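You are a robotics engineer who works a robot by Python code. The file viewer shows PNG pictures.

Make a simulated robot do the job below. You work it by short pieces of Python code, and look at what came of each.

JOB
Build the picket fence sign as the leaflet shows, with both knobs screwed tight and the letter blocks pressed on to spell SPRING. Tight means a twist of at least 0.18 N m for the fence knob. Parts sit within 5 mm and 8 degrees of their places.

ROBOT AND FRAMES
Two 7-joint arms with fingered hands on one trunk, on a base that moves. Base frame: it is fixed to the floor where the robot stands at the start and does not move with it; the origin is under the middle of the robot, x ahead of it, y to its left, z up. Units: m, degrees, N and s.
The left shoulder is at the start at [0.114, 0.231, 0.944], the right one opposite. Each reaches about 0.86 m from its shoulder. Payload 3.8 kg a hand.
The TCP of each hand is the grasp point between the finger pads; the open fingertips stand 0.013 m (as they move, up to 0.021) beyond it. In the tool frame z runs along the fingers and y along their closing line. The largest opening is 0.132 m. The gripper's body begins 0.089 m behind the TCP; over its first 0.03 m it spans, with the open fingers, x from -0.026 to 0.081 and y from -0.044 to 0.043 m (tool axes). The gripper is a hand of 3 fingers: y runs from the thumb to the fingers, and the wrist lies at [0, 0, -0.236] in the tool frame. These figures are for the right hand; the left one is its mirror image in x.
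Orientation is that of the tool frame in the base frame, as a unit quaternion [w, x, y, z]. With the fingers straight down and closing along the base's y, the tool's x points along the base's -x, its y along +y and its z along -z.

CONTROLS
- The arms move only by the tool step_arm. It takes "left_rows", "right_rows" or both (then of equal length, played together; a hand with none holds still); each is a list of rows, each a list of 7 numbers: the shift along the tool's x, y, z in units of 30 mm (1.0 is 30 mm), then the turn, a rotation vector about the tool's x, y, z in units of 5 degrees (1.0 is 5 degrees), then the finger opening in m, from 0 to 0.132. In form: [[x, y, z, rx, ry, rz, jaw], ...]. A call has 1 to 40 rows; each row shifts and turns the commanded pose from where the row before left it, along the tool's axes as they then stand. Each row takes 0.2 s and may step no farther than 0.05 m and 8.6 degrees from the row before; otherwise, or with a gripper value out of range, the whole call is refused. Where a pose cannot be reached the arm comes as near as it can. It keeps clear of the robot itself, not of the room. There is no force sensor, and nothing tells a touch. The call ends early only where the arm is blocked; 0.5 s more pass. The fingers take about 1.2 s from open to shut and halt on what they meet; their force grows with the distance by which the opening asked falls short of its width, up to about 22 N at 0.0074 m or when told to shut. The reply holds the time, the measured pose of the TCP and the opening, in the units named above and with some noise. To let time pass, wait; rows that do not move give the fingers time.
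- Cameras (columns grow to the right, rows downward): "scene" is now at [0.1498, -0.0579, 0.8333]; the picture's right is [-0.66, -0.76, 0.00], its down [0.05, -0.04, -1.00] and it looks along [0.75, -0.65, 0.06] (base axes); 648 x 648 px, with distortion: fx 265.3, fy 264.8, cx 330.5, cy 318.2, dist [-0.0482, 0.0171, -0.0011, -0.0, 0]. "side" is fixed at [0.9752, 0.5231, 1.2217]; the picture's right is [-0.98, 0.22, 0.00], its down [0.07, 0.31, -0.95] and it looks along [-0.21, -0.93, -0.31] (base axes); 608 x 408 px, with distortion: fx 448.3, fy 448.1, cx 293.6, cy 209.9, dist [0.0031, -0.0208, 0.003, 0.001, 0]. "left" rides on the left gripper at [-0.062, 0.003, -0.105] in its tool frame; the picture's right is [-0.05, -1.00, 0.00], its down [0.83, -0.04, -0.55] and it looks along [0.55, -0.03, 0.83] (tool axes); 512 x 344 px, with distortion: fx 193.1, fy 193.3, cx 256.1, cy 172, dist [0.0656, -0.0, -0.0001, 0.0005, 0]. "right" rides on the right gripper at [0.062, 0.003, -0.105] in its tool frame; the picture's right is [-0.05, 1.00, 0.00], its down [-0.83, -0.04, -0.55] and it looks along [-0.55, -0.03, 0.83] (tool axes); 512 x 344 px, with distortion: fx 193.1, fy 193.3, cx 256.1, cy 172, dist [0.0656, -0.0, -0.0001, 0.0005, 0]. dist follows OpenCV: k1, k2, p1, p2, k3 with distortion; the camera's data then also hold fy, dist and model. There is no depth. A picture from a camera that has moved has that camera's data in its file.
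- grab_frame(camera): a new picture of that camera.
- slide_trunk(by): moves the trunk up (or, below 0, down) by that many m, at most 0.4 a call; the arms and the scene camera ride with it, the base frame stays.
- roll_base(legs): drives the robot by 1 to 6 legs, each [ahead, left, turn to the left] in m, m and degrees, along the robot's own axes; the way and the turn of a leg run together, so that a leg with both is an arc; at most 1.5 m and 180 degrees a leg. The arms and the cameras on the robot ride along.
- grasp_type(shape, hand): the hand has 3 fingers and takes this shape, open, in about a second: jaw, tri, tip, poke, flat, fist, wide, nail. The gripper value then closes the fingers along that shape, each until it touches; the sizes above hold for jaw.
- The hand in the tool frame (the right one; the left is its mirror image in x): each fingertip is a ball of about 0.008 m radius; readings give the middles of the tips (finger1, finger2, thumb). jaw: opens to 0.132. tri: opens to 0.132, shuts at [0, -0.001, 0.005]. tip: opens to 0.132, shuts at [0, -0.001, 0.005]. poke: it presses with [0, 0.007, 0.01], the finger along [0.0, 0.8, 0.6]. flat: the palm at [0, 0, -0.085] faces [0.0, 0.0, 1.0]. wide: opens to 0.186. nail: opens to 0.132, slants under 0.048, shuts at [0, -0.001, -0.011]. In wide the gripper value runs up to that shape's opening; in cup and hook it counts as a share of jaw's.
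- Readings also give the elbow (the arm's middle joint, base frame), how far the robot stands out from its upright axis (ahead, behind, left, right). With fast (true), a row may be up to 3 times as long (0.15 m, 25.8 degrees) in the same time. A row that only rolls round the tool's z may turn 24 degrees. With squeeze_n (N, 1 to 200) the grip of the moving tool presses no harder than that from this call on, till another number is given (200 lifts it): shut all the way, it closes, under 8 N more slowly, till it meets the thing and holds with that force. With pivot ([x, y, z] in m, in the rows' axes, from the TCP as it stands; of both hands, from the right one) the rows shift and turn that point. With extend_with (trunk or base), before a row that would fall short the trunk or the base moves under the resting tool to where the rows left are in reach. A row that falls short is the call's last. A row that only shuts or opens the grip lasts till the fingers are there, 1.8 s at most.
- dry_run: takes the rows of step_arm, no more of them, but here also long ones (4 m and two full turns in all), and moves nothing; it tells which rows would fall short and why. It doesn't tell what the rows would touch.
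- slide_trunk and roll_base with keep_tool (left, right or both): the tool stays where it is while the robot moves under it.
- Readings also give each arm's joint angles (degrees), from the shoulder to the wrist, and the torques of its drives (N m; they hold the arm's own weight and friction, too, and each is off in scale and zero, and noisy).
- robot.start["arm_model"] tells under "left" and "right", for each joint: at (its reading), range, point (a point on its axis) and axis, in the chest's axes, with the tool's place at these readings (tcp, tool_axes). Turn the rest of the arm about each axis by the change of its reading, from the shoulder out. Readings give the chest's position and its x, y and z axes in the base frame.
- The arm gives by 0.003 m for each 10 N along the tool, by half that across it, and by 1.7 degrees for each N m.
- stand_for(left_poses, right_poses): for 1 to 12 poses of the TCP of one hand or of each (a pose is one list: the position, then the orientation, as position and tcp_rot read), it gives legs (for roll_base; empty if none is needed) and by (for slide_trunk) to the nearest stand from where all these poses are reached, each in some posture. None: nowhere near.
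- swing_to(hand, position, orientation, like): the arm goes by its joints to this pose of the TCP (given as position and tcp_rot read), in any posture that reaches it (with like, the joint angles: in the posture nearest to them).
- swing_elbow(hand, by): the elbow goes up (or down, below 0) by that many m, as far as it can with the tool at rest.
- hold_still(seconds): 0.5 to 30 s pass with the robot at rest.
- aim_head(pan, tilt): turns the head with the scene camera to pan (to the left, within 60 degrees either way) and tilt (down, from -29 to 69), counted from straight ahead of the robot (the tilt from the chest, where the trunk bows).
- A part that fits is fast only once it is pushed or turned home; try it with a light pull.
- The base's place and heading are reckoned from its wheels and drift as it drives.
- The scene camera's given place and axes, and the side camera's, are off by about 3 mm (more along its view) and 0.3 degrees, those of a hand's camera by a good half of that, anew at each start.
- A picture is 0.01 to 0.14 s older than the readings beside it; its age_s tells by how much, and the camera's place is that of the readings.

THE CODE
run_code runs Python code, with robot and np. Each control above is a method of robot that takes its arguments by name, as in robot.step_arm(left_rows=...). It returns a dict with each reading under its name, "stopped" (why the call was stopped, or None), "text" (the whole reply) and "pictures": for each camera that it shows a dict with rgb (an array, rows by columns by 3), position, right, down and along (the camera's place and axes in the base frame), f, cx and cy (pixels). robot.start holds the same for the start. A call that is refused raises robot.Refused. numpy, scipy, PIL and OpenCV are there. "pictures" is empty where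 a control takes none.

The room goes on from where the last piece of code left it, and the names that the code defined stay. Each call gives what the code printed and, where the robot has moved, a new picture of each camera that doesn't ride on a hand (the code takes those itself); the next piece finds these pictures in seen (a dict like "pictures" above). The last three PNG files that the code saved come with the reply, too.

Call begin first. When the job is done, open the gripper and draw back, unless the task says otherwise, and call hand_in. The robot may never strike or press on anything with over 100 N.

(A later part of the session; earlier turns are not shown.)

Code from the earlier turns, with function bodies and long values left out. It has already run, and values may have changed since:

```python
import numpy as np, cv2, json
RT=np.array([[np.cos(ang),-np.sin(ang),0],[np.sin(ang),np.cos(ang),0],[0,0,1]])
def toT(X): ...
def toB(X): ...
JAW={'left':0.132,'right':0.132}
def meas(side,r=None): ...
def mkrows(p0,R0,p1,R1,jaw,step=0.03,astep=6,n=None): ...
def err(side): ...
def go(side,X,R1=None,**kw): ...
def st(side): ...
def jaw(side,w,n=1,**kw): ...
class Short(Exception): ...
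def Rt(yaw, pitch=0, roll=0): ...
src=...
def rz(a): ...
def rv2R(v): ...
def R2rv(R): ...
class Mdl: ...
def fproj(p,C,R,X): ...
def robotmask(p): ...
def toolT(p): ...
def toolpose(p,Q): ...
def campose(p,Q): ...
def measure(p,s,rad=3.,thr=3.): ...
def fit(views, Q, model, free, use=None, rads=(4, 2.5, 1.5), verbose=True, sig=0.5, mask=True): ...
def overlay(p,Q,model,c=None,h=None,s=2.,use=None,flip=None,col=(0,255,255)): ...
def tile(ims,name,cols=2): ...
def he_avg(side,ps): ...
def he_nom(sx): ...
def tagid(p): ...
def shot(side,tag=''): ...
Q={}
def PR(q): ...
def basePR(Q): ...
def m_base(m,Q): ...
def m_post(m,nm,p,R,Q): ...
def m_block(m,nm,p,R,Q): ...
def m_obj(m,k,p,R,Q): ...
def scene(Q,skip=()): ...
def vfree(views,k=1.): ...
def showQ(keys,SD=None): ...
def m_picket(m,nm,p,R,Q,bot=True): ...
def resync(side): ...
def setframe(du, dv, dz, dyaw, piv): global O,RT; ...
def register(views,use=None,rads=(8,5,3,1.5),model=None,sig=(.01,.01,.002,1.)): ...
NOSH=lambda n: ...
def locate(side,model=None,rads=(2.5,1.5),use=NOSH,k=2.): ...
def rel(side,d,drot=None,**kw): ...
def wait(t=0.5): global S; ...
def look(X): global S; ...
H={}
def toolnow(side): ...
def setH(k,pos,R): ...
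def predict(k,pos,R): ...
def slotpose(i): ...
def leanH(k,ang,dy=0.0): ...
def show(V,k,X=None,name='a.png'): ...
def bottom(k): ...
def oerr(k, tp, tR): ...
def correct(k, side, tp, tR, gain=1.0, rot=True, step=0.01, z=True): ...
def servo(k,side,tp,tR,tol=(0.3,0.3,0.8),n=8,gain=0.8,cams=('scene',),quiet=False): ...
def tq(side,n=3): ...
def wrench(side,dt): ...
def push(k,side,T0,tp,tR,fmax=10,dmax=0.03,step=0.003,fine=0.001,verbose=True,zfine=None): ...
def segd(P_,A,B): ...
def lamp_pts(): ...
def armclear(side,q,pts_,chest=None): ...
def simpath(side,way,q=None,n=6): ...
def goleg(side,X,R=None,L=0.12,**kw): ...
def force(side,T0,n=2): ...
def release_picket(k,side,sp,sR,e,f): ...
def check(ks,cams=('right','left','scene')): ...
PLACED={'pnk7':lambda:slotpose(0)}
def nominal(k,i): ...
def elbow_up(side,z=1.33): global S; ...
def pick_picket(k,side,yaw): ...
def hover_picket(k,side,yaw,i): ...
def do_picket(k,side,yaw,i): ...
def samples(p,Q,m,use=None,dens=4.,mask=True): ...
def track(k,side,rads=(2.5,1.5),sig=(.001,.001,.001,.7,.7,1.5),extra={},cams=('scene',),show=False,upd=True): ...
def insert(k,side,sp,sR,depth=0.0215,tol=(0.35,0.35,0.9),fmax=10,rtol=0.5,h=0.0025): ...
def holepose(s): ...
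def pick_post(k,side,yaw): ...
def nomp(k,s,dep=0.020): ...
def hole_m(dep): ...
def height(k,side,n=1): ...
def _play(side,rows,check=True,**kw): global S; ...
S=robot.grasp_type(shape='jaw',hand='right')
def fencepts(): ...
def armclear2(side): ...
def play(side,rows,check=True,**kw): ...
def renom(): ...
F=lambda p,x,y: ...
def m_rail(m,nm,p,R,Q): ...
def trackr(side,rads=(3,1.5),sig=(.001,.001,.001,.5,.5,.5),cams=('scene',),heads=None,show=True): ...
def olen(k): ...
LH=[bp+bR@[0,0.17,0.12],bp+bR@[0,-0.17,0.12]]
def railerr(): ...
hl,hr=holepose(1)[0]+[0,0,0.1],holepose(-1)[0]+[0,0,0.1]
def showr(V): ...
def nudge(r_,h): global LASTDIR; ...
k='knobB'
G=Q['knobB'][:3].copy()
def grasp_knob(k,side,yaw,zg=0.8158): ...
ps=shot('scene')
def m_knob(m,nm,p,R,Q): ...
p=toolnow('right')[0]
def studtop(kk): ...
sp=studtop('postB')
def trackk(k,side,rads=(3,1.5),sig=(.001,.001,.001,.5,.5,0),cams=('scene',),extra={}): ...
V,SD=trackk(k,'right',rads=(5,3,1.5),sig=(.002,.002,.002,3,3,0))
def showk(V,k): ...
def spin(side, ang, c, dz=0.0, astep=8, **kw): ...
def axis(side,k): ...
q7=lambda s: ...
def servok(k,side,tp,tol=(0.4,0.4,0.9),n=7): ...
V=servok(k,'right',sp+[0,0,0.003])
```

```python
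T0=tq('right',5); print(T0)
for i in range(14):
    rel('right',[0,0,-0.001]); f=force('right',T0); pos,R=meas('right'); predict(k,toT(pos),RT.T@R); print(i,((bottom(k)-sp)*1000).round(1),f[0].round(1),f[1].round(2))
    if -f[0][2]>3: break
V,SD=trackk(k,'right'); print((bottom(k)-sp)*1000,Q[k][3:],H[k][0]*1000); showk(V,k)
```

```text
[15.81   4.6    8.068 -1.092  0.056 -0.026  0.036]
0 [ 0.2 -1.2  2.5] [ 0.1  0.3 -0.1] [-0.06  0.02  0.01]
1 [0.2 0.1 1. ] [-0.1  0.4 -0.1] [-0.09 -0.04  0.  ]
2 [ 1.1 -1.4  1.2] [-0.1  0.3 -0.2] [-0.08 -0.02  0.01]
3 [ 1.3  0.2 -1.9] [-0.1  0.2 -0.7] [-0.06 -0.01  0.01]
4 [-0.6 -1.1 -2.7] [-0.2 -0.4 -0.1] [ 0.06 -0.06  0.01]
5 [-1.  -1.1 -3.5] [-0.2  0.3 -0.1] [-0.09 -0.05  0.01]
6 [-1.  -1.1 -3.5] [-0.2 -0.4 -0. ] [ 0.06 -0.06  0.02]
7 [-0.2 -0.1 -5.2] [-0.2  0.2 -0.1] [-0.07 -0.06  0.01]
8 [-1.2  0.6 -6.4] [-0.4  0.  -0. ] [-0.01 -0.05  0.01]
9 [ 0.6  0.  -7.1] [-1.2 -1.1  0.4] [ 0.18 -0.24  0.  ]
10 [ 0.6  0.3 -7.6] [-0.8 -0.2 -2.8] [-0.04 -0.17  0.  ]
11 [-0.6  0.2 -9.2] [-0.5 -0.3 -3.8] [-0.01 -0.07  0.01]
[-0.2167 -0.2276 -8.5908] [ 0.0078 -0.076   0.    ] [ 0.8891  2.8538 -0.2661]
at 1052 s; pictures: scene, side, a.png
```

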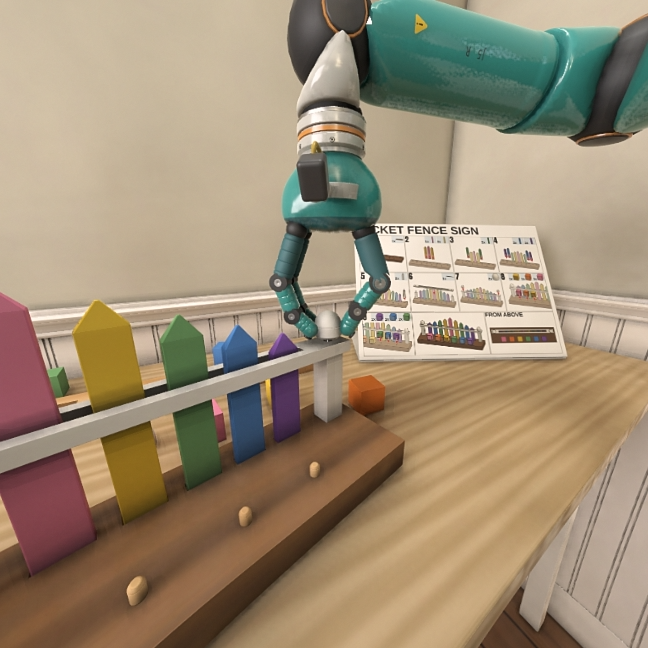

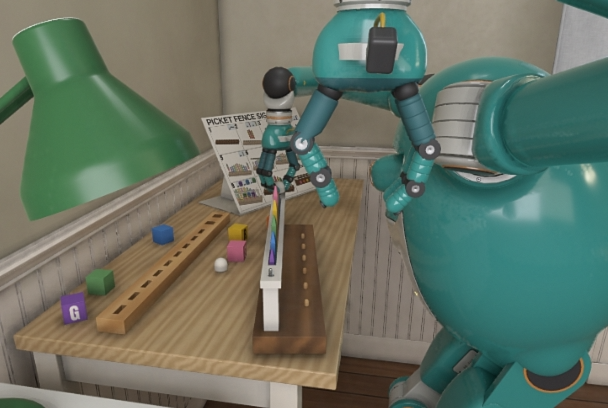

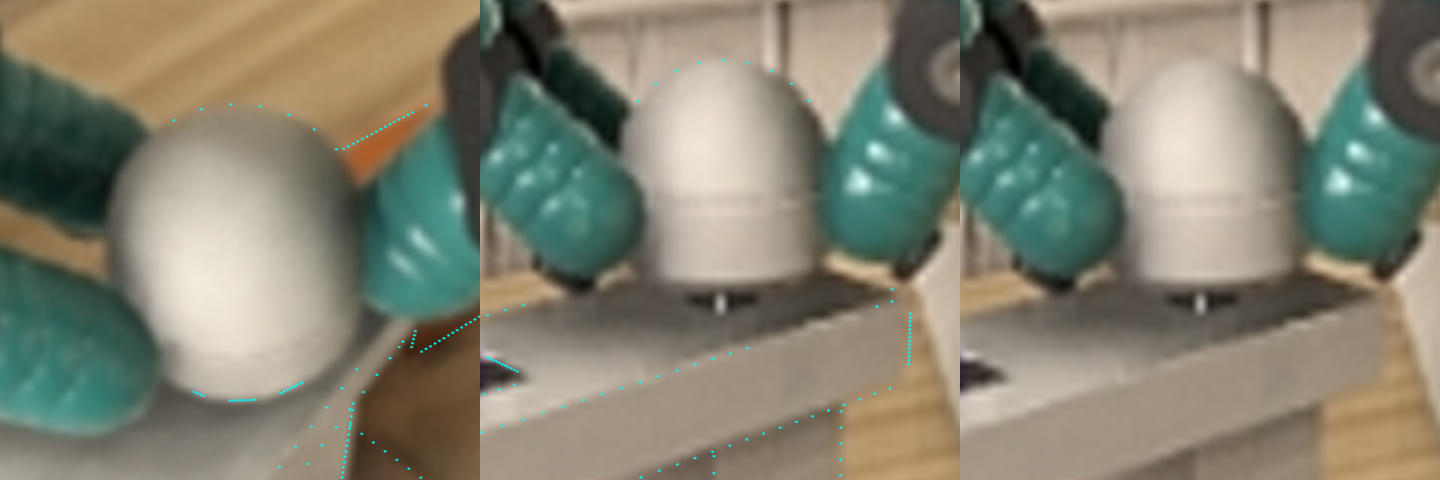

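```python
def stroke(k,side,sp,T0,qend=160,seg=40,tmax=0.12,fz=4.,log=True):
    out=[]
    while q7(side)<qend-3:
        a=min(seg,qend-q7(side)); spin(side,-a,axis(side,k)); t=tq(side,3)-T0; f=wrench(side,t)
        V,SD=trackk(k,side); b=(bottom(k)-sp)*1000
        if log: print('q7 %.0f t7 %.3f'%(q7(side),t[6]),'F',f[0].round(1),'knob',b.round(1),'H',(H[k][0]*1000).round(1))
        out.append((q7(side),t[6],b[2]))
        if abs(t[6])>tmax: break
        if np.abs(b[:2]).max()>3: raise Short('knob off axis')
        dz=np.clip((-f[0][2]-fz)*0.00025,-0.001,0.001); dl=np.clip(-b[:2]/1000*0.5,-0.0007,0.0007)*(np.abs(b[:2])>0.6)
        if abs(dz)>0.0003 or dl.any(): rel(side,np.r_[dl,dz])
    return V,out
V,out=stroke(k,'right',sp,T0); showk(V,k)
```

```text
q7 -117 t7 -0.006 F [-0.3 -1.1 -3.1] knob [ 0.5 -0.2 -8.6] H [ 0.9  2.8 -0.3]
q7 -77 t7 -0.013 F [-0.1 -0.2 -1.6] knob [ 0.6 -0.  -9. ] H [0.6 2.4 0.4]
q7 -37 t7 0.034 F [ 0.4  1.  -3.8] knob [ 1.1 -0.2 -9.3] H [0.6 2.6 0. ]
q7 2 t7 -0.013 F [ 0.1  0.4 -1.1] knob [ 0.2 -0.8 -9.2] H [ 0.7  2.4 -0.2]
q7 42 t7 0.024 F [ 1.2  1.3 -4.1] knob [ 0.1 -0.5 -9.3] H [ 0.5  2.4 -0.2]
q7 82 t7 -0.019 F [ 1.2  0.3 -3.3] knob [-0.  -0.5 -9.8] H [ 0.5  2.6 -0.2]
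q7 122 t7 0.037 F [ 1.2  1.2 -4.1] knob [  0.3   0.4 -10.7] H [ 0.4  2.9 -0.3]
q7 160 t7 0.017 F [ 1.9  0.9 -4.6] knob [ -0.5  -0.4 -10. ] H [ 1.4  2.9 -1.5]
at 1072 s; pictures: scene, side, a.png
```

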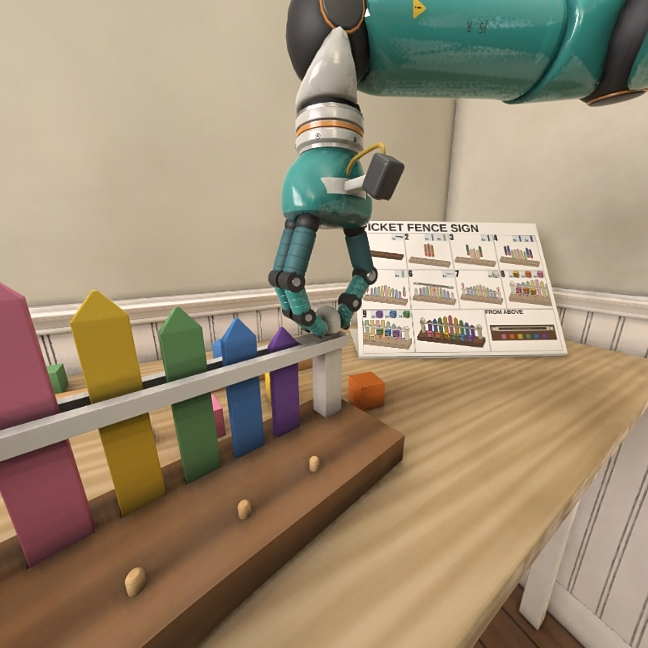

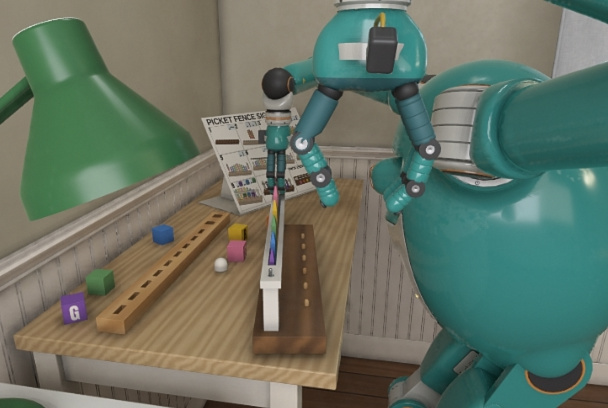

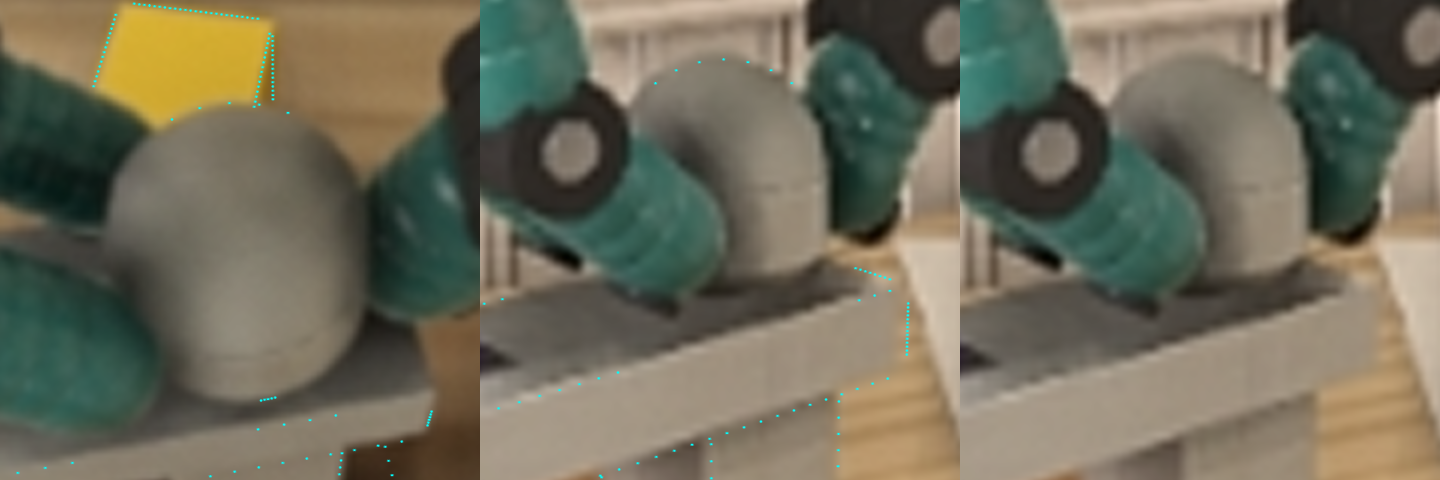

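```python
for i in range(4):
    rel('right',[0,0,0.001]); f=force('right',T0); V,SD=trackk(k,'right'); print(f[0].round(1),((bottom(k)-sp)*1000).round(1))
    if f[0][2]>2.5: break
def regrip(k,side,sp,q0=-160,up=0.0028,sq=200):
    jaw(side,0.042); c=np.r_[sp[:2],Q[k][2]]
    p,R=toolnow(side); rel(side,[0,0,0.004]); spin(side,q7(side)-q0,axis(side,k),astep=8.3); wait()
    for i in range(4):
        pos,R,p=locate(side,use=lambda n:NOSH(n) and n[:len(k)]!=k)
        V=[p,shot('scene')]; fit(V[1:],Q,scene,vfree(V[1:],2),use=lambda n:NOSH(n) and n[:len(k)]!=k,rads=(3,1.5),verbose=False)
        Q[k][:2]=sp[:2]; Q[k][3:]=0
        fit(V,Q,scene,{k:[.0004,.0004,.001,0,0,0]},use=lambda n:n[:len(k)]==k,rads=(2.5,1.5),verbose=False)
        e=(pos+R@[0,0.0027,0]-Q[k][:3]-[0,0,up])*1000; print(' regrip err',e.round(1),'knob',((bottom(k)-sp)*1000).round(1))
        if (np.abs(e)<[0.6,0.6,0.8]).all() or i==3: break
        if np.abs(e).max()>8: raise Short('regrip')
        rel(side,-e/1000*0.85,step=0.002); wait()
    T0=tq(side,5); setH(k,pos,R)
    jaw(side,0.0,squeeze_n=7); jaw(side,0.0,n=3,squeeze_n=sq); f=force(side,T0); print(' gripped',S[side+'_gripper_width'],S[side+'_fingertips'],f[0].round(1))
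    return T0
if f[0][2]>2.5:
    rel('right',[0,0,-0.001]); T0=regrip(k,'right',sp)
    V,SD=trackk(k,'right'); showk(V,k)
```

```text
[ 2.1  1.5 -1.4] [-0.8 -0.2 -9.5]
[1.5 1.3 0.8] [-0.8 -0.2 -9.3]
[1.8 1.6 0.5] [-0.1  0.2 -7.2]
[1.9 1.3 0.5] [ 1.2 -0.6 -4. ]
at 1076 s; pictures: scene, side
```

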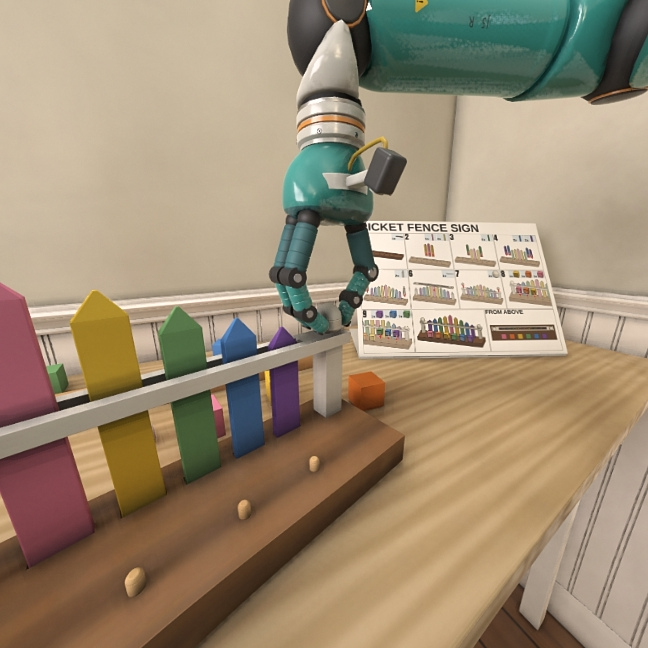

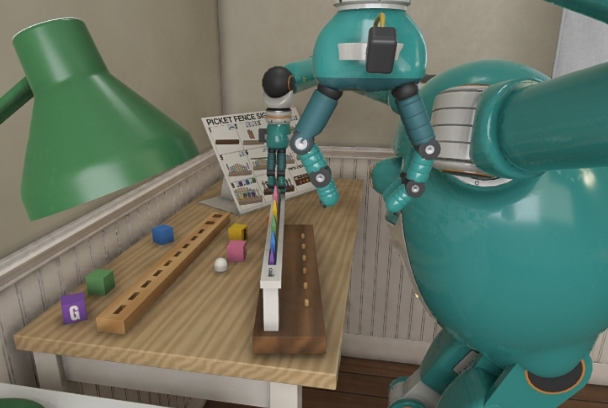

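```python
V=[shot('right'),shot('scene')]
fit(V,Q,scene,vfree(V,2),use=lambda n:NOSH(n) and n[:4] not in('knob','post','rail'),rads=(3,1.5),verbose=False)
print(toolpose(V[0],Q)[0],toolnow('right')[0])
tile([overlay(V[1],Q,scene,sp-[0,0,0.035],(40,65),6),overlay(V[1],Q,None,sp-[0,0,0.035],(40,65),6),overlay(V[0],Q,scene,Q[k][:3],(60,97),4)],'a.png',3)
```

```text
[ 0.1864 -0.4694  0.939 ] [ 0.1868 -0.4695  0.9374]
at 1076 s; pictures: a.png
```

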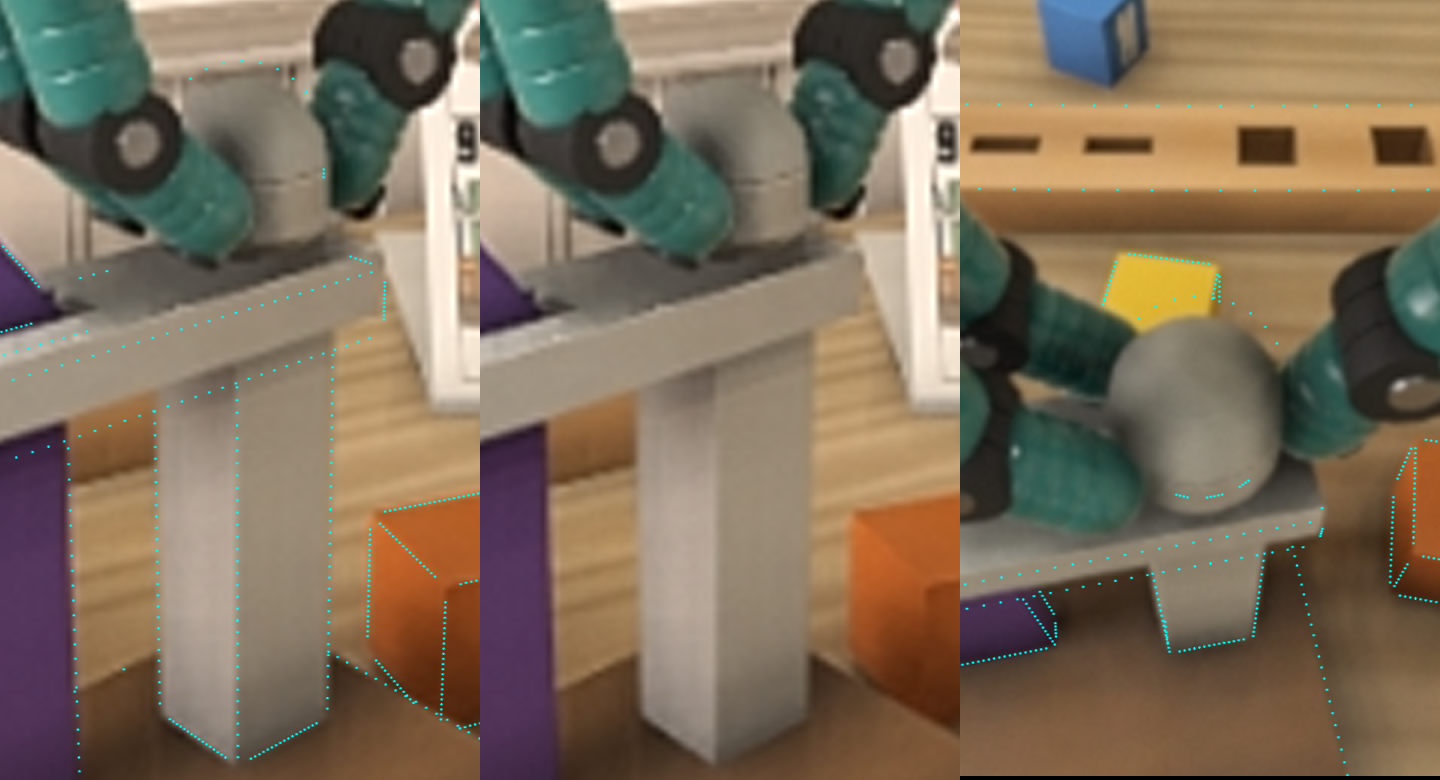

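```python
H[k]=(np.array([0.0004,0.0027,-0.0002]),H[k][1])
for i in range(7):
    rel('right',[0,0,-0.001]); f=force('right',T0); print(f[0].round(1),toT(meas('right')[0]))
    if -f[0][2]>4: break
pos,R,p=locate('right',use=lambda n:NOSH(n) and n[:4]!='knob'); predict(k,pos,R); Q[k][3:]=0; print((bottom(k)-sp)*1000)
src2=src[src.index('def samples('):src.index('def measure(')].replace('def samples(','def _samples(').replace('2*np.pi,28,','2*np.pi,64,'); exec(src2)
rel('right',[0,0,0.001])
T0=regrip(k,'right',sp)
V=[shot('right'),shot('scene')]; fit(V,Q,scene,vfree(V,2),use=lambda n:NOSH(n) and n[:4]!='knob',rads=(3,1.5),verbose=False); showk(V,k)
```

```text
[ 2.3  2.2 -0.7] [ 0.1857 -0.4708  0.9395]
[ 1.7  1.8 -0.6] [ 0.1868 -0.4697  0.9375]
[ 1.7  1.4 -0.2] [ 0.1868 -0.4698  0.9375]
[ 1.7  1.9 -0.7] [ 0.187 -0.469  0.936]
[ 1.8  1.9 -3.7] [ 0.1869 -0.4688  0.9357]
[ 1.7  1.8 -7. ] [ 0.1857 -0.4677  0.9349]
[  0.1454  -0.5054 -11.1862]
 regrip err [ 0.8  0.  -0.2] knob [ -0.6  -0.4 -10.3]
 regrip err [ 0.2 -1.1 -0.6] knob [-0.6 -0.1 -9.9]
 regrip err [-0.4  0.1 -0.8] knob [-0.3  0.  -9.7]
 regrip err [ 0.8 -0.1  0.5] knob [-0.6 -0.3 -9.9]
 gripped 0.0192 [[0.0118, 0.0175, 0.0057], [-0.0119, 0.0179, 0.0047], [-0.0003, -0.0164, 0.004]] [0.  0.  1.1]
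at 1100 s; pictures: scene, side, a.png
```

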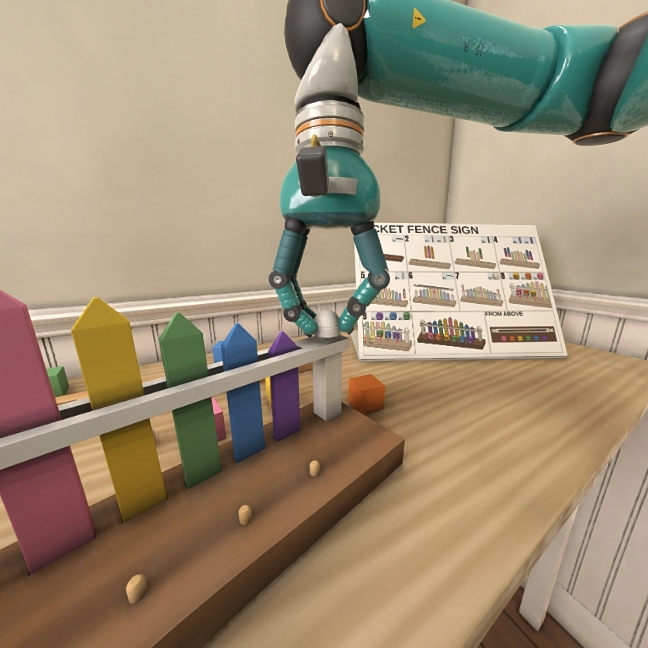

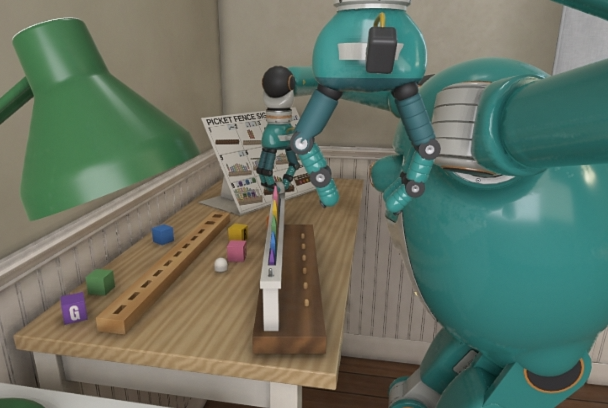

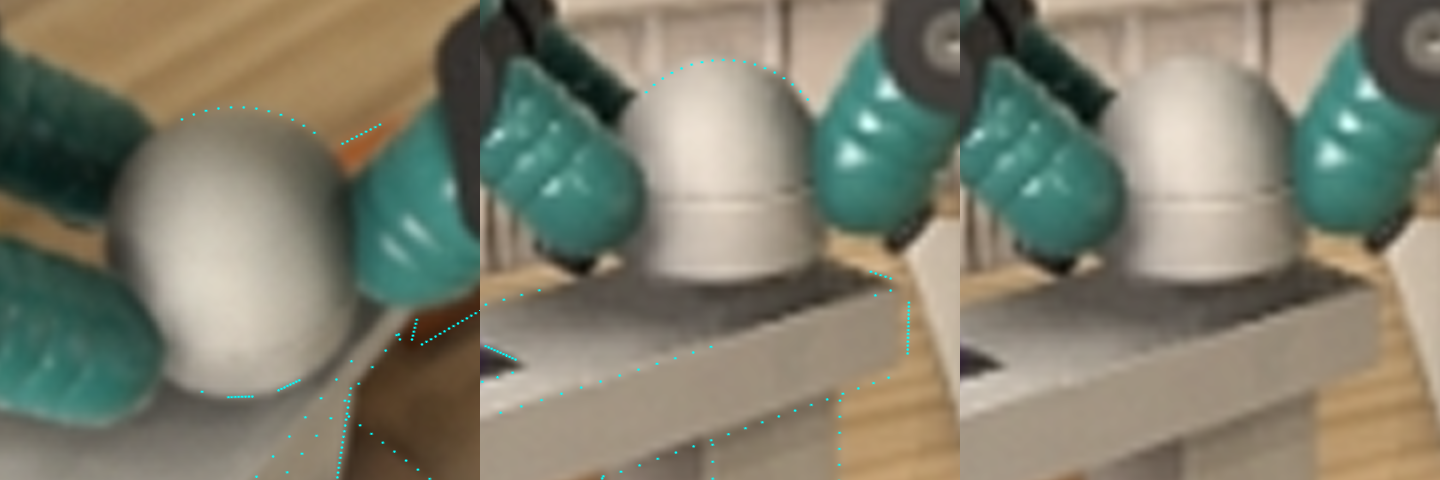

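```python
def stroke(k,side,sp,T0,qend=160,seg=20,tmax=0.08,fz=3.,log=True):
    out=[]
    while q7(side)<qend-3:
        a=min(seg,qend-q7(side)); spin(side,-a,axis(side,k),astep=7); t=tq(side,3)-T0; f=wrench(side,t)
        pos,R,p=locate(side,use=lambda n:NOSH(n) and n[:4]!='knob',k=1.5); b=(pos+R@[0,0.0027,0]-sp)*1000
        if log: print('q7 %.0f t7 %.3f'%(q7(side),t[6]),'Fz %.1f'%f[0][2],b.round(1))
        out.append((q7(side),t[6],b[2]))
        if abs(t[6])>tmax: return True
        if np.abs(b[:2]).max()>3.5: raise Short('knob off axis')
        dz=np.clip((-f[0][2]-fz)*0.00025,-0.001,0.001); dl=np.clip(-b[:2]/1000*0.5,-0.0007,0.0007)*(np.abs(b[:2])>0.9)
        if abs(dz)>0.0004 or dl.any(): rel(side,np.r_[dl,dz])
    return False
rel('right',[0,0,-0.0012])
tight=stroke(k,'right',sp,T0); print(tight)
V=[shot('right'),shot('scene')]; fit(V,Q,scene,vfree(V,2),use=lambda n:NOSH(n) and n[:4]!='knob',rads=(3,1.5),verbose=False); showk(V,k)
```

```text
q7 -138 t7 -0.009 Fz 0.1 [-0.3 -0.2  6.3]
q7 -118 t7 0.021 Fz -3.4 [-0.6 -0.3  6.1]
q7 -98 t7 0.004 Fz -0.3 [0.8 0.1 6.4]
q7 -78 t7 0.037 Fz -4.2 [-0.6 -0.   6.4]
q7 -58 t7 0.044 Fz -4.1 [-0.6 -0.3  6.4]
q7 -38 t7 0.037 Fz -3.5 [-0.6  0.3  6.5]
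q7 -18 t7 0.037 Fz -4.3 [-0.6  0.1  6. ]
q7 2 t7 0.044 Fz -4.0 [-0.6 -0.   5.8]
q7 22 t7 0.037 Fz -3.6 [-0.6  0.2  5.8]
q7 42 t7 0.041 Fz -3.8 [-0.8  0.4  5.6]
q7 61 t7 -0.013 Fz -2.1 [-0.7  0.8  5.7]
q7 81 t7 -0.003 Fz -0.3 [-0.6  0.8  5.7]
q7 101 t7 0.034 Fz -3.6 [-0.5  0.8  5.3]
q7 120 t7 0.041 Fz -5.0 [-0.   1.5  4.8]
q7 140 t7 -0.003 Fz -0.2 [ 0.4 -0.5  4.7]
q7 160 t7 0.037 Fz -5.6 [ 0.  -0.2  4.6]
False
at 1132 s; pictures: scene, side, a.png
```

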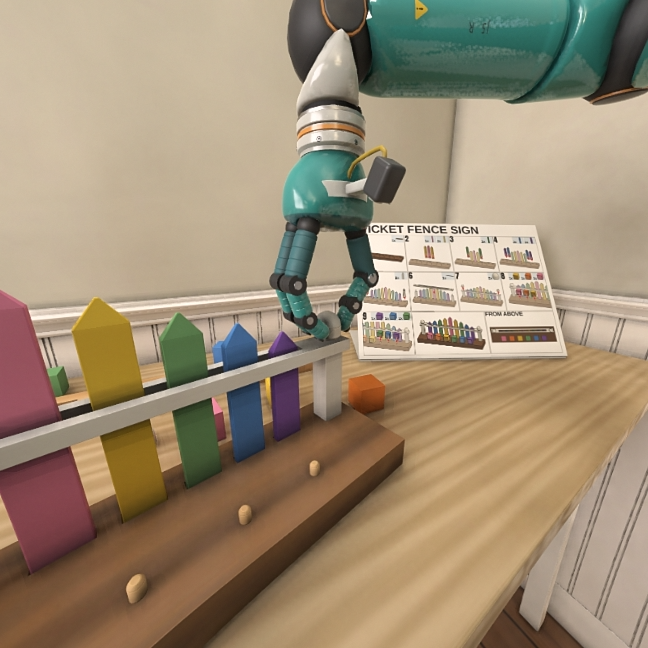

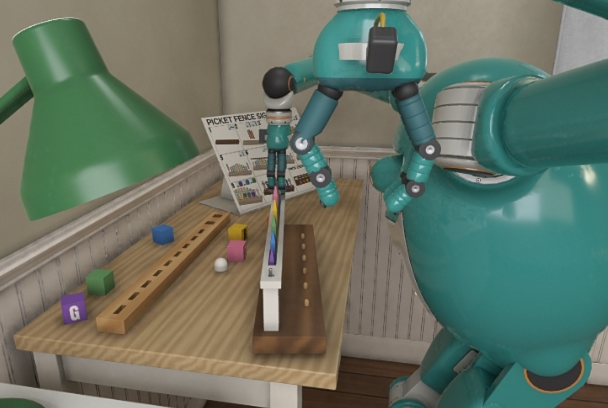

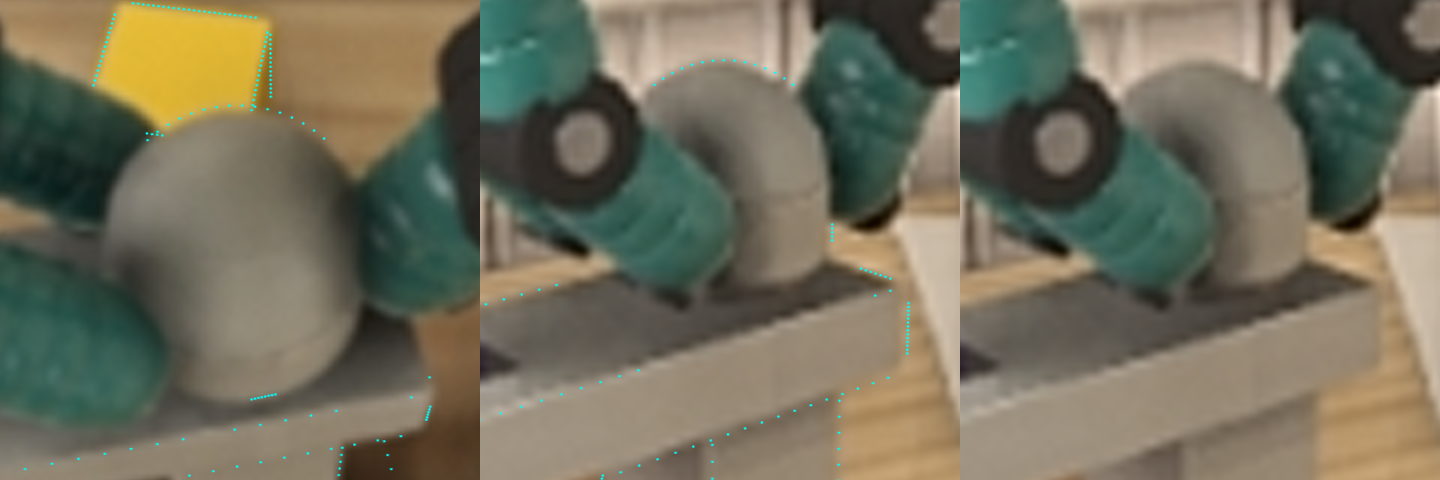

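```python
rel('right',[0,0,0.001]); Q[k][2]-=0.0012
T0=regrip(k,'right',sp,up=0.0022)
rel('right',[0,0,-0.0012])
tight=stroke(k,'right',sp,T0,seg=16); print(tight)
V=[shot('right'),shot('scene')]; fit(V,Q,scene,vfree(V,2),use=lambda n:NOSH(n) and n[:4]!='knob',rads=(3,1.5),verbose=False); showk(V,k)
```

```text
regrip err [0.2 0.4 4.8] knob [ -0.4  -0.  -10.9]
 regrip err [-0.2 -0.5  1.1] knob [ -0.4   0.  -10.8]
 regrip err [-0.1 -0.4  0.2] knob [ -0.5  -0.1 -10.9]
 gripped 0.0206 [[0.0117, 0.0175, 0.0055], [-0.0121, 0.0176, 0.005], [0.0, -0.0187, 0.003]] [-0.7 -1.3  1.2]
q7 -142 t7 0.005 Fz -0.7 [-0.5  0.1  4.3]
q7 -126 t7 0.039 Fz -4.0 [-0.6  0.8  3.7]
q7 -110 t7 0.035 Fz -4.0 [-0.6  0.6  3.8]
q7 -94 t7 0.029 Fz -3.7 [-0.1  0.7  3.7]
q7 -78 t7 0.019 Fz -3.7 [-0.7  1.6  4.1]
q7 -62 t7 -0.018 Fz 0.2 [-0.1  1.   4.4]
q7 -46 t7 0.042 Fz -3.7 [-0.5 -0.4  3.5]
q7 -30 t7 0.042 Fz -4.2 [-0.2 -0.   3.6]
q7 -14 t7 0.039 Fz -3.9 [-0.2 -0.3  3.4]
q7 1 t7 0.029 Fz -3.9 [-0.5 -0.2  2.9]
q7 18 t7 0.039 Fz -4.0 [-0.6 -0.   3. ]
q7 33 t7 0.042 Fz -3.1 [-0.3  0.1  3.2]
q7 49 t7 -0.005 Fz -0.7 [-0.5 -0.1  3.4]
q7 64 t7 0.042 Fz -4.1 [-0.3  0.3  2.5]
q7 81 t7 0.032 Fz -4.3 [-0.3  0.3  2.5]
q7 96 t7 0.009 Fz -3.4 [-0.2  0.2  2.5]
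q7 112 t7 0.039 Fz -4.5 [ 0.2 -0.1  2.3]
q7 128 t7 0.032 Fz -4.7 [-0.  -0.4  1.8]
q7 144 t7 0.025 Fz -4.7 [-0.2 -0.4  1.7]
q7 160 t7 0.012 Fz -0.5 [ 0.1 -0.7  2. ]
False
at 1190 s; pictures: scene, side, a.png
```

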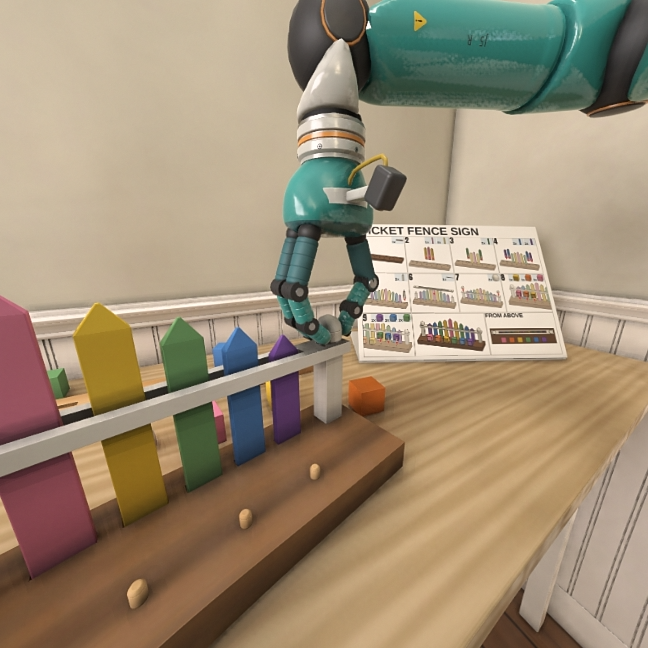

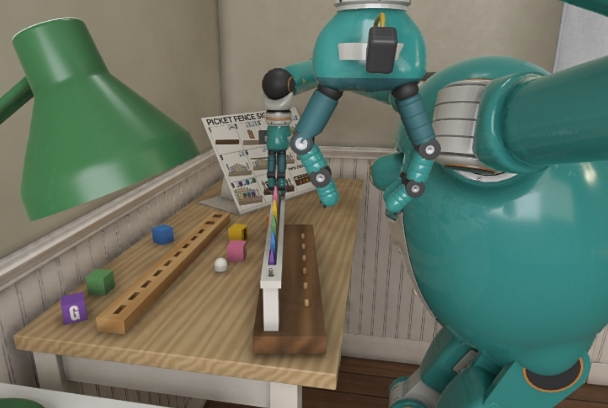

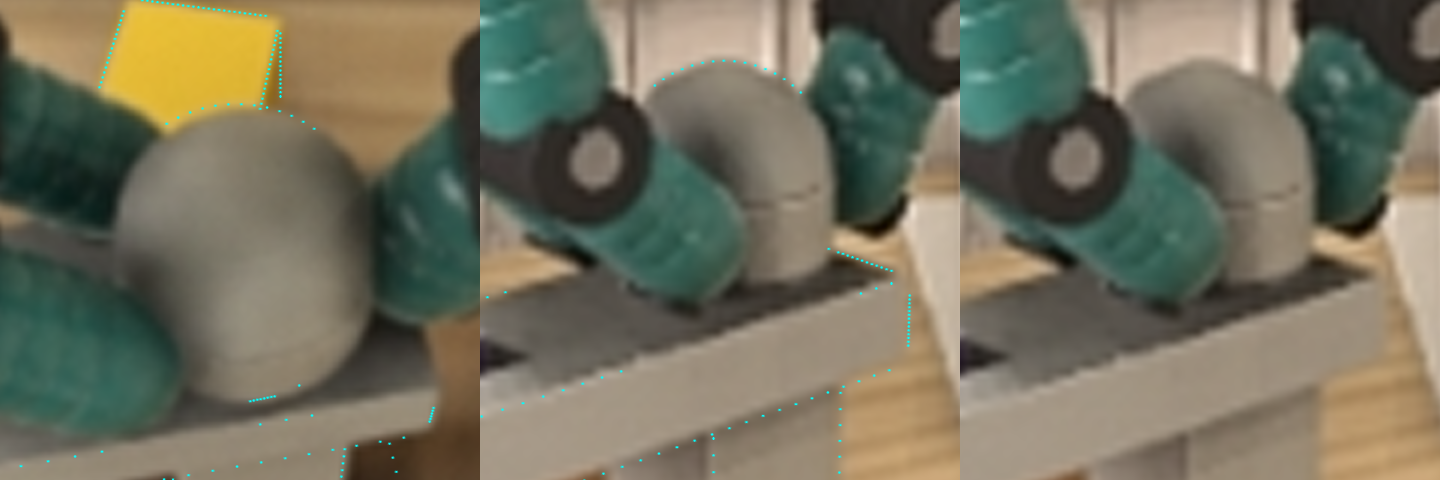

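```python
rel('right',[0,0,0.0005]); Q[k][2]-=0.0007
T0=regrip(k,'right',sp,up=0.003)
ps=shot('scene'); fit([ps],Q,scene,vfree([ps],2),use=lambda n:NOSH(n) and n[:4]!='knob',rads=(3,1.5),verbose=False); im0=overlay(ps,Q,None,sp,(30,30),8)
rel('right',[0,0,-0.0008])
tight=stroke(k,'right',sp,T0,seg=16,fz=2); print(tight)
V=[shot('right'),shot('scene')]; fit(V,Q,scene,vfree(V,2),use=lambda n:NOSH(n) and n[:4]!='knob',rads=(3,1.5),verbose=False)
tile([im0,overlay(V[1],Q,None,sp,(30,30),8)],'a.png')
```

```text
regrip err [ 0.1 -1.5  1.6] knob [ -0.5   0.1 -11.6]
 regrip err [ 0.7 -0.5  0.5] knob [ -0.6  -0.1 -11.6]
 regrip err [-0.2  0.1 -0.4] knob [ -0.3   0.2 -11.7]
 gripped 0.0188 [[0.0114, 0.0172, 0.0056], [-0.0124, 0.0169, 0.0051], [-0.0005, -0.019, 0.0031]] [0.1 0.8 1.1]
q7 -142 t7 0.014 Fz -0.1 [0.2 0.9 4. ]
q7 -126 t7 0.017 Fz -0.1 [0.5 0.6 4. ]
q7 -110 t7 0.004 Fz -0.4 [0.3 0.7 4.1]
q7 -94 t7 0.007 Fz -0.7 [0.5 0.5 3.8]
q7 -78 t7 0.007 Fz -1.7 [0.5 0.9 3.8]
q7 -62 t7 0.014 Fz -3.1 [0.1 1.  3.4]
q7 -46 t7 0.017 Fz -2.6 [-0.1  0.1  3. ]
q7 -30 t7 0.007 Fz -1.1 [-0.5  0.2  3.3]
q7 -14 t7 0.014 Fz -3.0 [-0.7  0.4  3. ]
q7 2 t7 0.004 Fz 0.0 [-0.8  0.4  3.3]
q7 18 t7 0.044 Fz -3.5 [-0.6  0.9  2.8]
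q7 34 t7 0.037 Fz -3.7 [-0.7  0.9  3.1]
q7 49 t7 0.001 Fz -0.3 [-1.5  0.8  3.4]
q7 65 t7 0.007 Fz -0.5 [-0.5  1.   2.8]
q7 80 t7 0.017 Fz -1.1 [-1.1  0.5  1.8]
q7 96 t7 0.014 Fz -0.9 [0.6 0.9 2.8]
q7 112 t7 -0.016 Fz -2.8 [1.5 2.2 2.3]
q7 128 t7 0.007 Fz -0.1 [-0.8 -0.   1.2]
q7 144 t7 0.007 Fz -0.2 [0.9 0.4 2.7]
q7 160 t7 0.051 Fz -5.5 [ 1.1 -0.   2.3]
False
at 1254 s; pictures: scene, side, a.png
```

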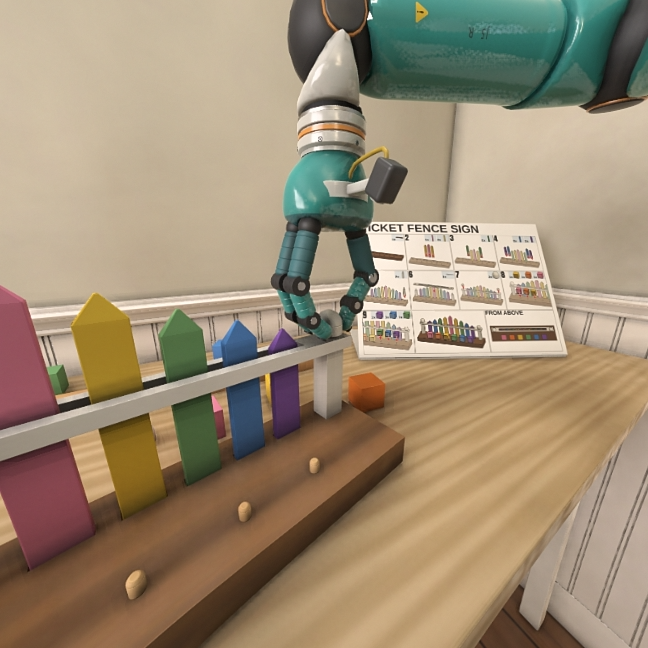

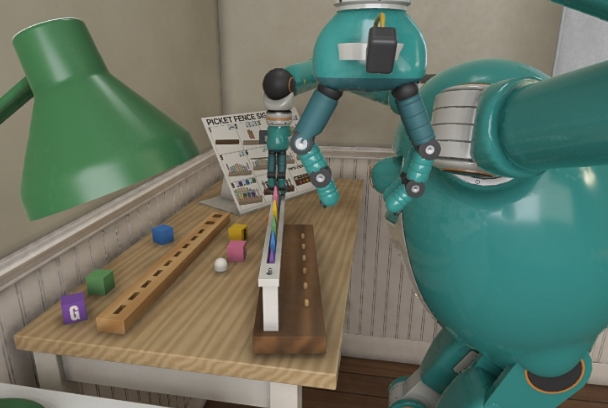

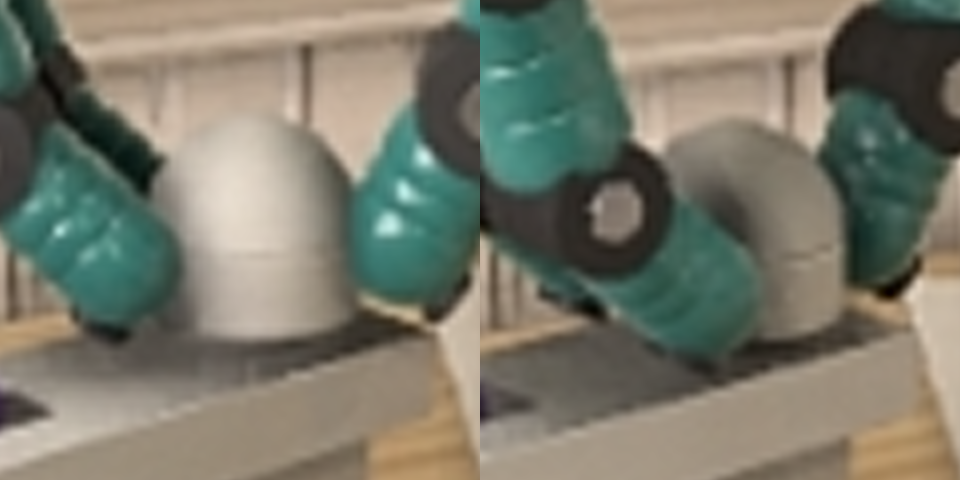

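```python
rel('right',[0,0,0.001]); Q[k][2]-=0.0007
T0=regrip(k,'right',sp,up=0.003)
rel('right',[0,0,-0.0008])
tight=stroke(k,'right',sp,T0,seg=12,fz=2.5,qend=0); print(tight)
V=[shot('right'),shot('scene')]; fit(V,Q,scene,vfree(V,2),use=lambda n:NOSH(n) and n[:4]!='knob',rads=(3,1.5),verbose=False)
tile([overlay(V[1],Q,None,sp,(30,30),8)],'a.png',1)
```

```text
regrip err [ 0.6 -1.5  3. ] knob [ -0.3   0.3 -12.3]
 regrip err [-0.1  0.6  0.6] knob [ -0.4   0.1 -12.6]
 gripped 0.0197 [[0.0123, 0.0169, 0.0052], [-0.0118, 0.0186, 0.0047], [0.0004, -0.0168, 0.0035]] [0.5 1.  0.9]
q7 -146 t7 0.000 Fz 0.2 [0.5 0.1 4.4]
q7 -134 t7 0.033 Fz -4.2 [-0.4  0.   3.5]
q7 -122 t7 0.013 Fz -0.2 [-0.3  0.1  4.2]
q7 -110 t7 0.037 Fz -3.8 [-0.1  0.2  3.8]
q7 -98 t7 0.040 Fz -3.7 [-0.5  1.4  3.9]
q7 -86 t7 0.013 Fz -2.0 [0.3 0.2 4.2]
q7 -74 t7 -0.003 Fz -1.2 [-0.5  0.1  3.9]
q7 -61 t7 0.030 Fz -4.1 [ 0.2 -0.7  2.6]
q7 -50 t7 0.060 Fz -4.0 [ 0.2 -0.3  2.8]
q7 -38 t7 0.070 Fz -4.0 [-0.1 -0.7  2.3]
q7 -26 t7 0.063 Fz -3.3 [-0.7 -0.4  3.5]
q7 -14 t7 0.130 Fz -4.0 [-0.7 -0.5  3.3]
True
at 1292 s; pictures: scene, side, a.png
```

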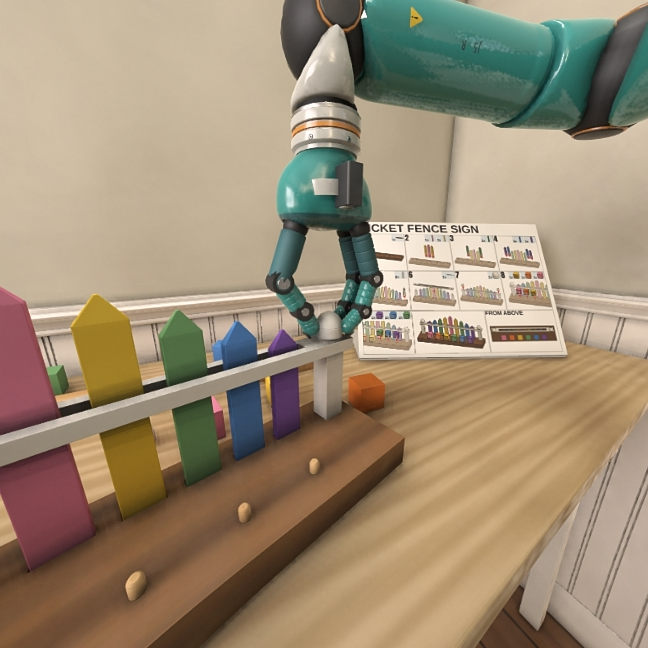

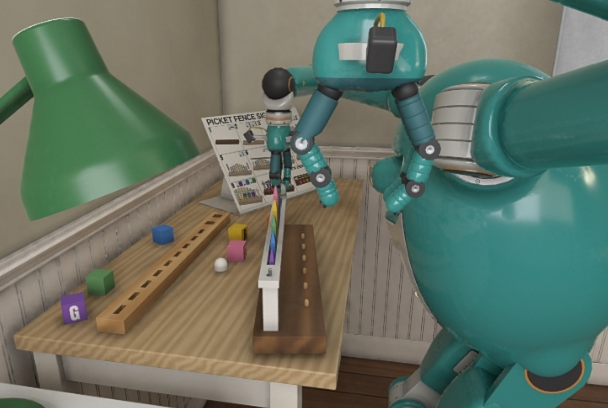

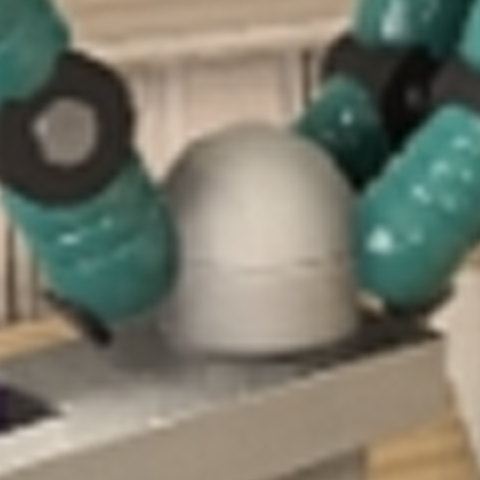

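```python
def tighten(k,side,T0,goal=0.27,step=4,n=16):
    hist=[]
    for i in range(n):
        if q7(side)>166: break
        spin(side,-step,axis(side,k),astep=2); t=tq(side,6)-T0; f=wrench(side,t); hist.append(t[6])
        print('q7 %.1f t7 %.3f'%(q7(side),t[6]),'F',f[0].round(1),'w',S[side+'_gripper_width'],'yaw err %.2f'%err(side)[1][2])
        if abs(t[6])>=goal: break
        if len(hist)>5 and max(hist[-4:])<max(hist[:-4])+0.005: print('plateau'); break
    return hist
hist=tighten(k,'right',T0)
V=[shot('right'),shot('scene')]; fit(V,Q,scene,vfree(V,2),use=lambda n:NOSH(n) and n[:4]!='knob',rads=(3,1.5),verbose=False)
tile([overlay(V[1],Q,scene,sp-[0,0,0.03],(60,70),4)],'a.png',1)
```

```text
q7 -10.1 t7 0.143 F [ 0.1  1.6 -4. ] w 0.0199 yaw err 0.47
q7 -6.1 t7 0.160 F [-0.2  1.8 -4.1] w 0.0199 yaw err 0.69
q7 -2.0 t7 0.157 F [-0.8  2.5 -3.8] w 0.0197 yaw err 0.41
q7 1.8 t7 0.167 F [ 0.3  4.1 -0.4] w 0.0197 yaw err 0.64
q7 5.6 t7 0.208 F [-0.5  3.5 -0.7] w 0.02 yaw err 0.61
q7 9.4 t7 0.208 F [-0.3  4.7 -0.2] w 0.02 yaw err 0.55
q7 13.5 t7 0.232 F [-0.6  5.7  0.2] w 0.02 yaw err 0.50
q7 17.1 t7 0.232 F [-0.1  4.1  0.1] w 0.02 yaw err 0.81
q7 21.2 t7 0.252 F [-0.2  5.5  0.1] w 0.0198 yaw err 0.76
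q7 25.3 t7 0.270 F [-0.5  5.4  0.2] w 0.0197 yaw err 0.50
at 1317 s; pictures: scene, side, a.png
```

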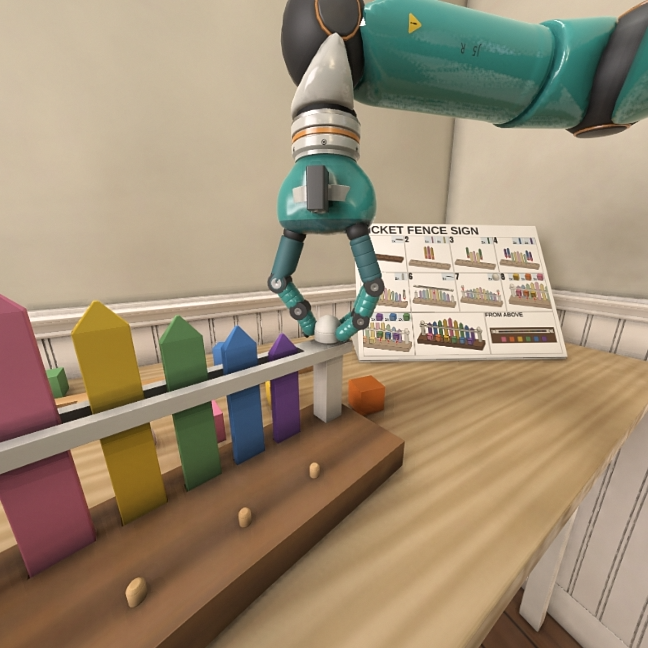

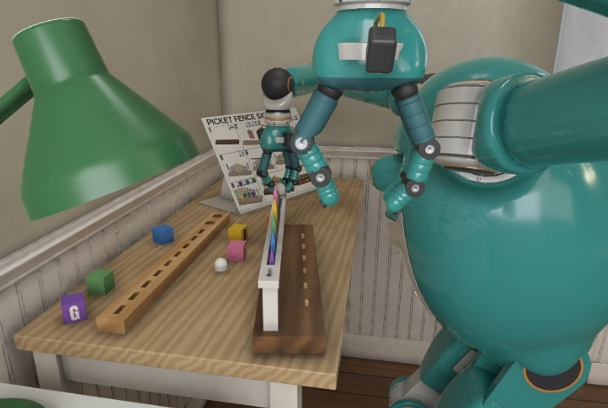

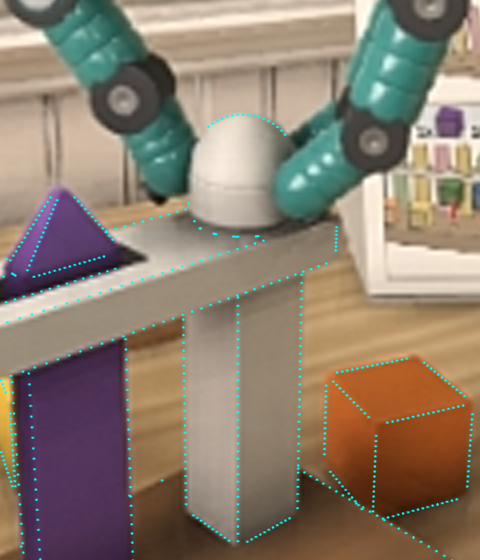

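```python
rel('right',[0,-0.0009,0]); t=tq('right',6)-T0; print(t[6],wrench('right',t)[0].round(1))
hist=tighten(k,'right',T0,goal=0.295,n=6)
t1=tq('right',10); jaw('right',0.044); t2=tq('right',10); print('held',t1[6]-T0[6],'open',t2[6]-T0[6],'difference',t1[6]-t2[6])
p=toolnow('right')[0]; go('right',[p[0],p[1],1.03],step=0.012); wait()
def survey(cams=('right',),heads=LH):
    V=[shot(c) for c in cams]
    for X in heads: look(X); V.append(shot('scene'))
    fit(V,Q,scene,vfree(V,2),use=lambda n:NOSH(n) and n[:4] not in('knob','rail','post'),rads=(3,1.5),verbose=False); return V
V=survey(('right','left'))
for kk in ('postA','postB'):
    fit(V,Q,scene,{kk:[.001]*3+[2,2,2]},use=lambda n:n==kk,rads=(3,1.5),verbose=False); print(kk,oerr(kk,*PLACED[kk]()))
fit(V,Q,scene,{'rail':[.001]*3+[.5,1,.5]},use=lambda n:n in('rail','rail_o'),rads=(3,1.5),verbose=False); print(railerr())
fit(V,Q,scene,{k:[.001]*3+[0,0,0]},use=lambda n:n==k,rads=(3,1.5),verbose=False); print((bottom(k)-sp)*1000)
tile([overlay(V[2],Q,scene,hl,(50,60),5),overlay(V[3],Q,scene,hr,(50,60),5)],'a.png')
```

```text
0.24833333333333338 [-0.3  2.7 -0.3]
q7 29.2 t7 0.247 F [0.3 4.5 0.6] w 0.0189 yaw err 0.53
q7 32.8 t7 0.295 F [-1.   3.8  0.5] w 0.0189 yaw err 0.65
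held 0.2779999999999999 open -0.000999999999999994 difference 0.2789999999999999
postA (array([ -0.7119,   0.3993, -19.997 ]), array([0.0184, 0.1699, 0.2481]))
postB (array([  1.2605,  -0.8566, -19.9913]), array([-0.5742, -0.493 ,  0.2106]))
(array([ 0.6, -0.9, 75.1]), array([ 0.02, -0.33, -0.19]), [array([  1.7,  -1.1, -24.3]), array([ -0.3,  -1.3, -24.5])])
[  0.0913   0.155  -12.4357]
at 1338 s; pictures: scene, side, a.png
```

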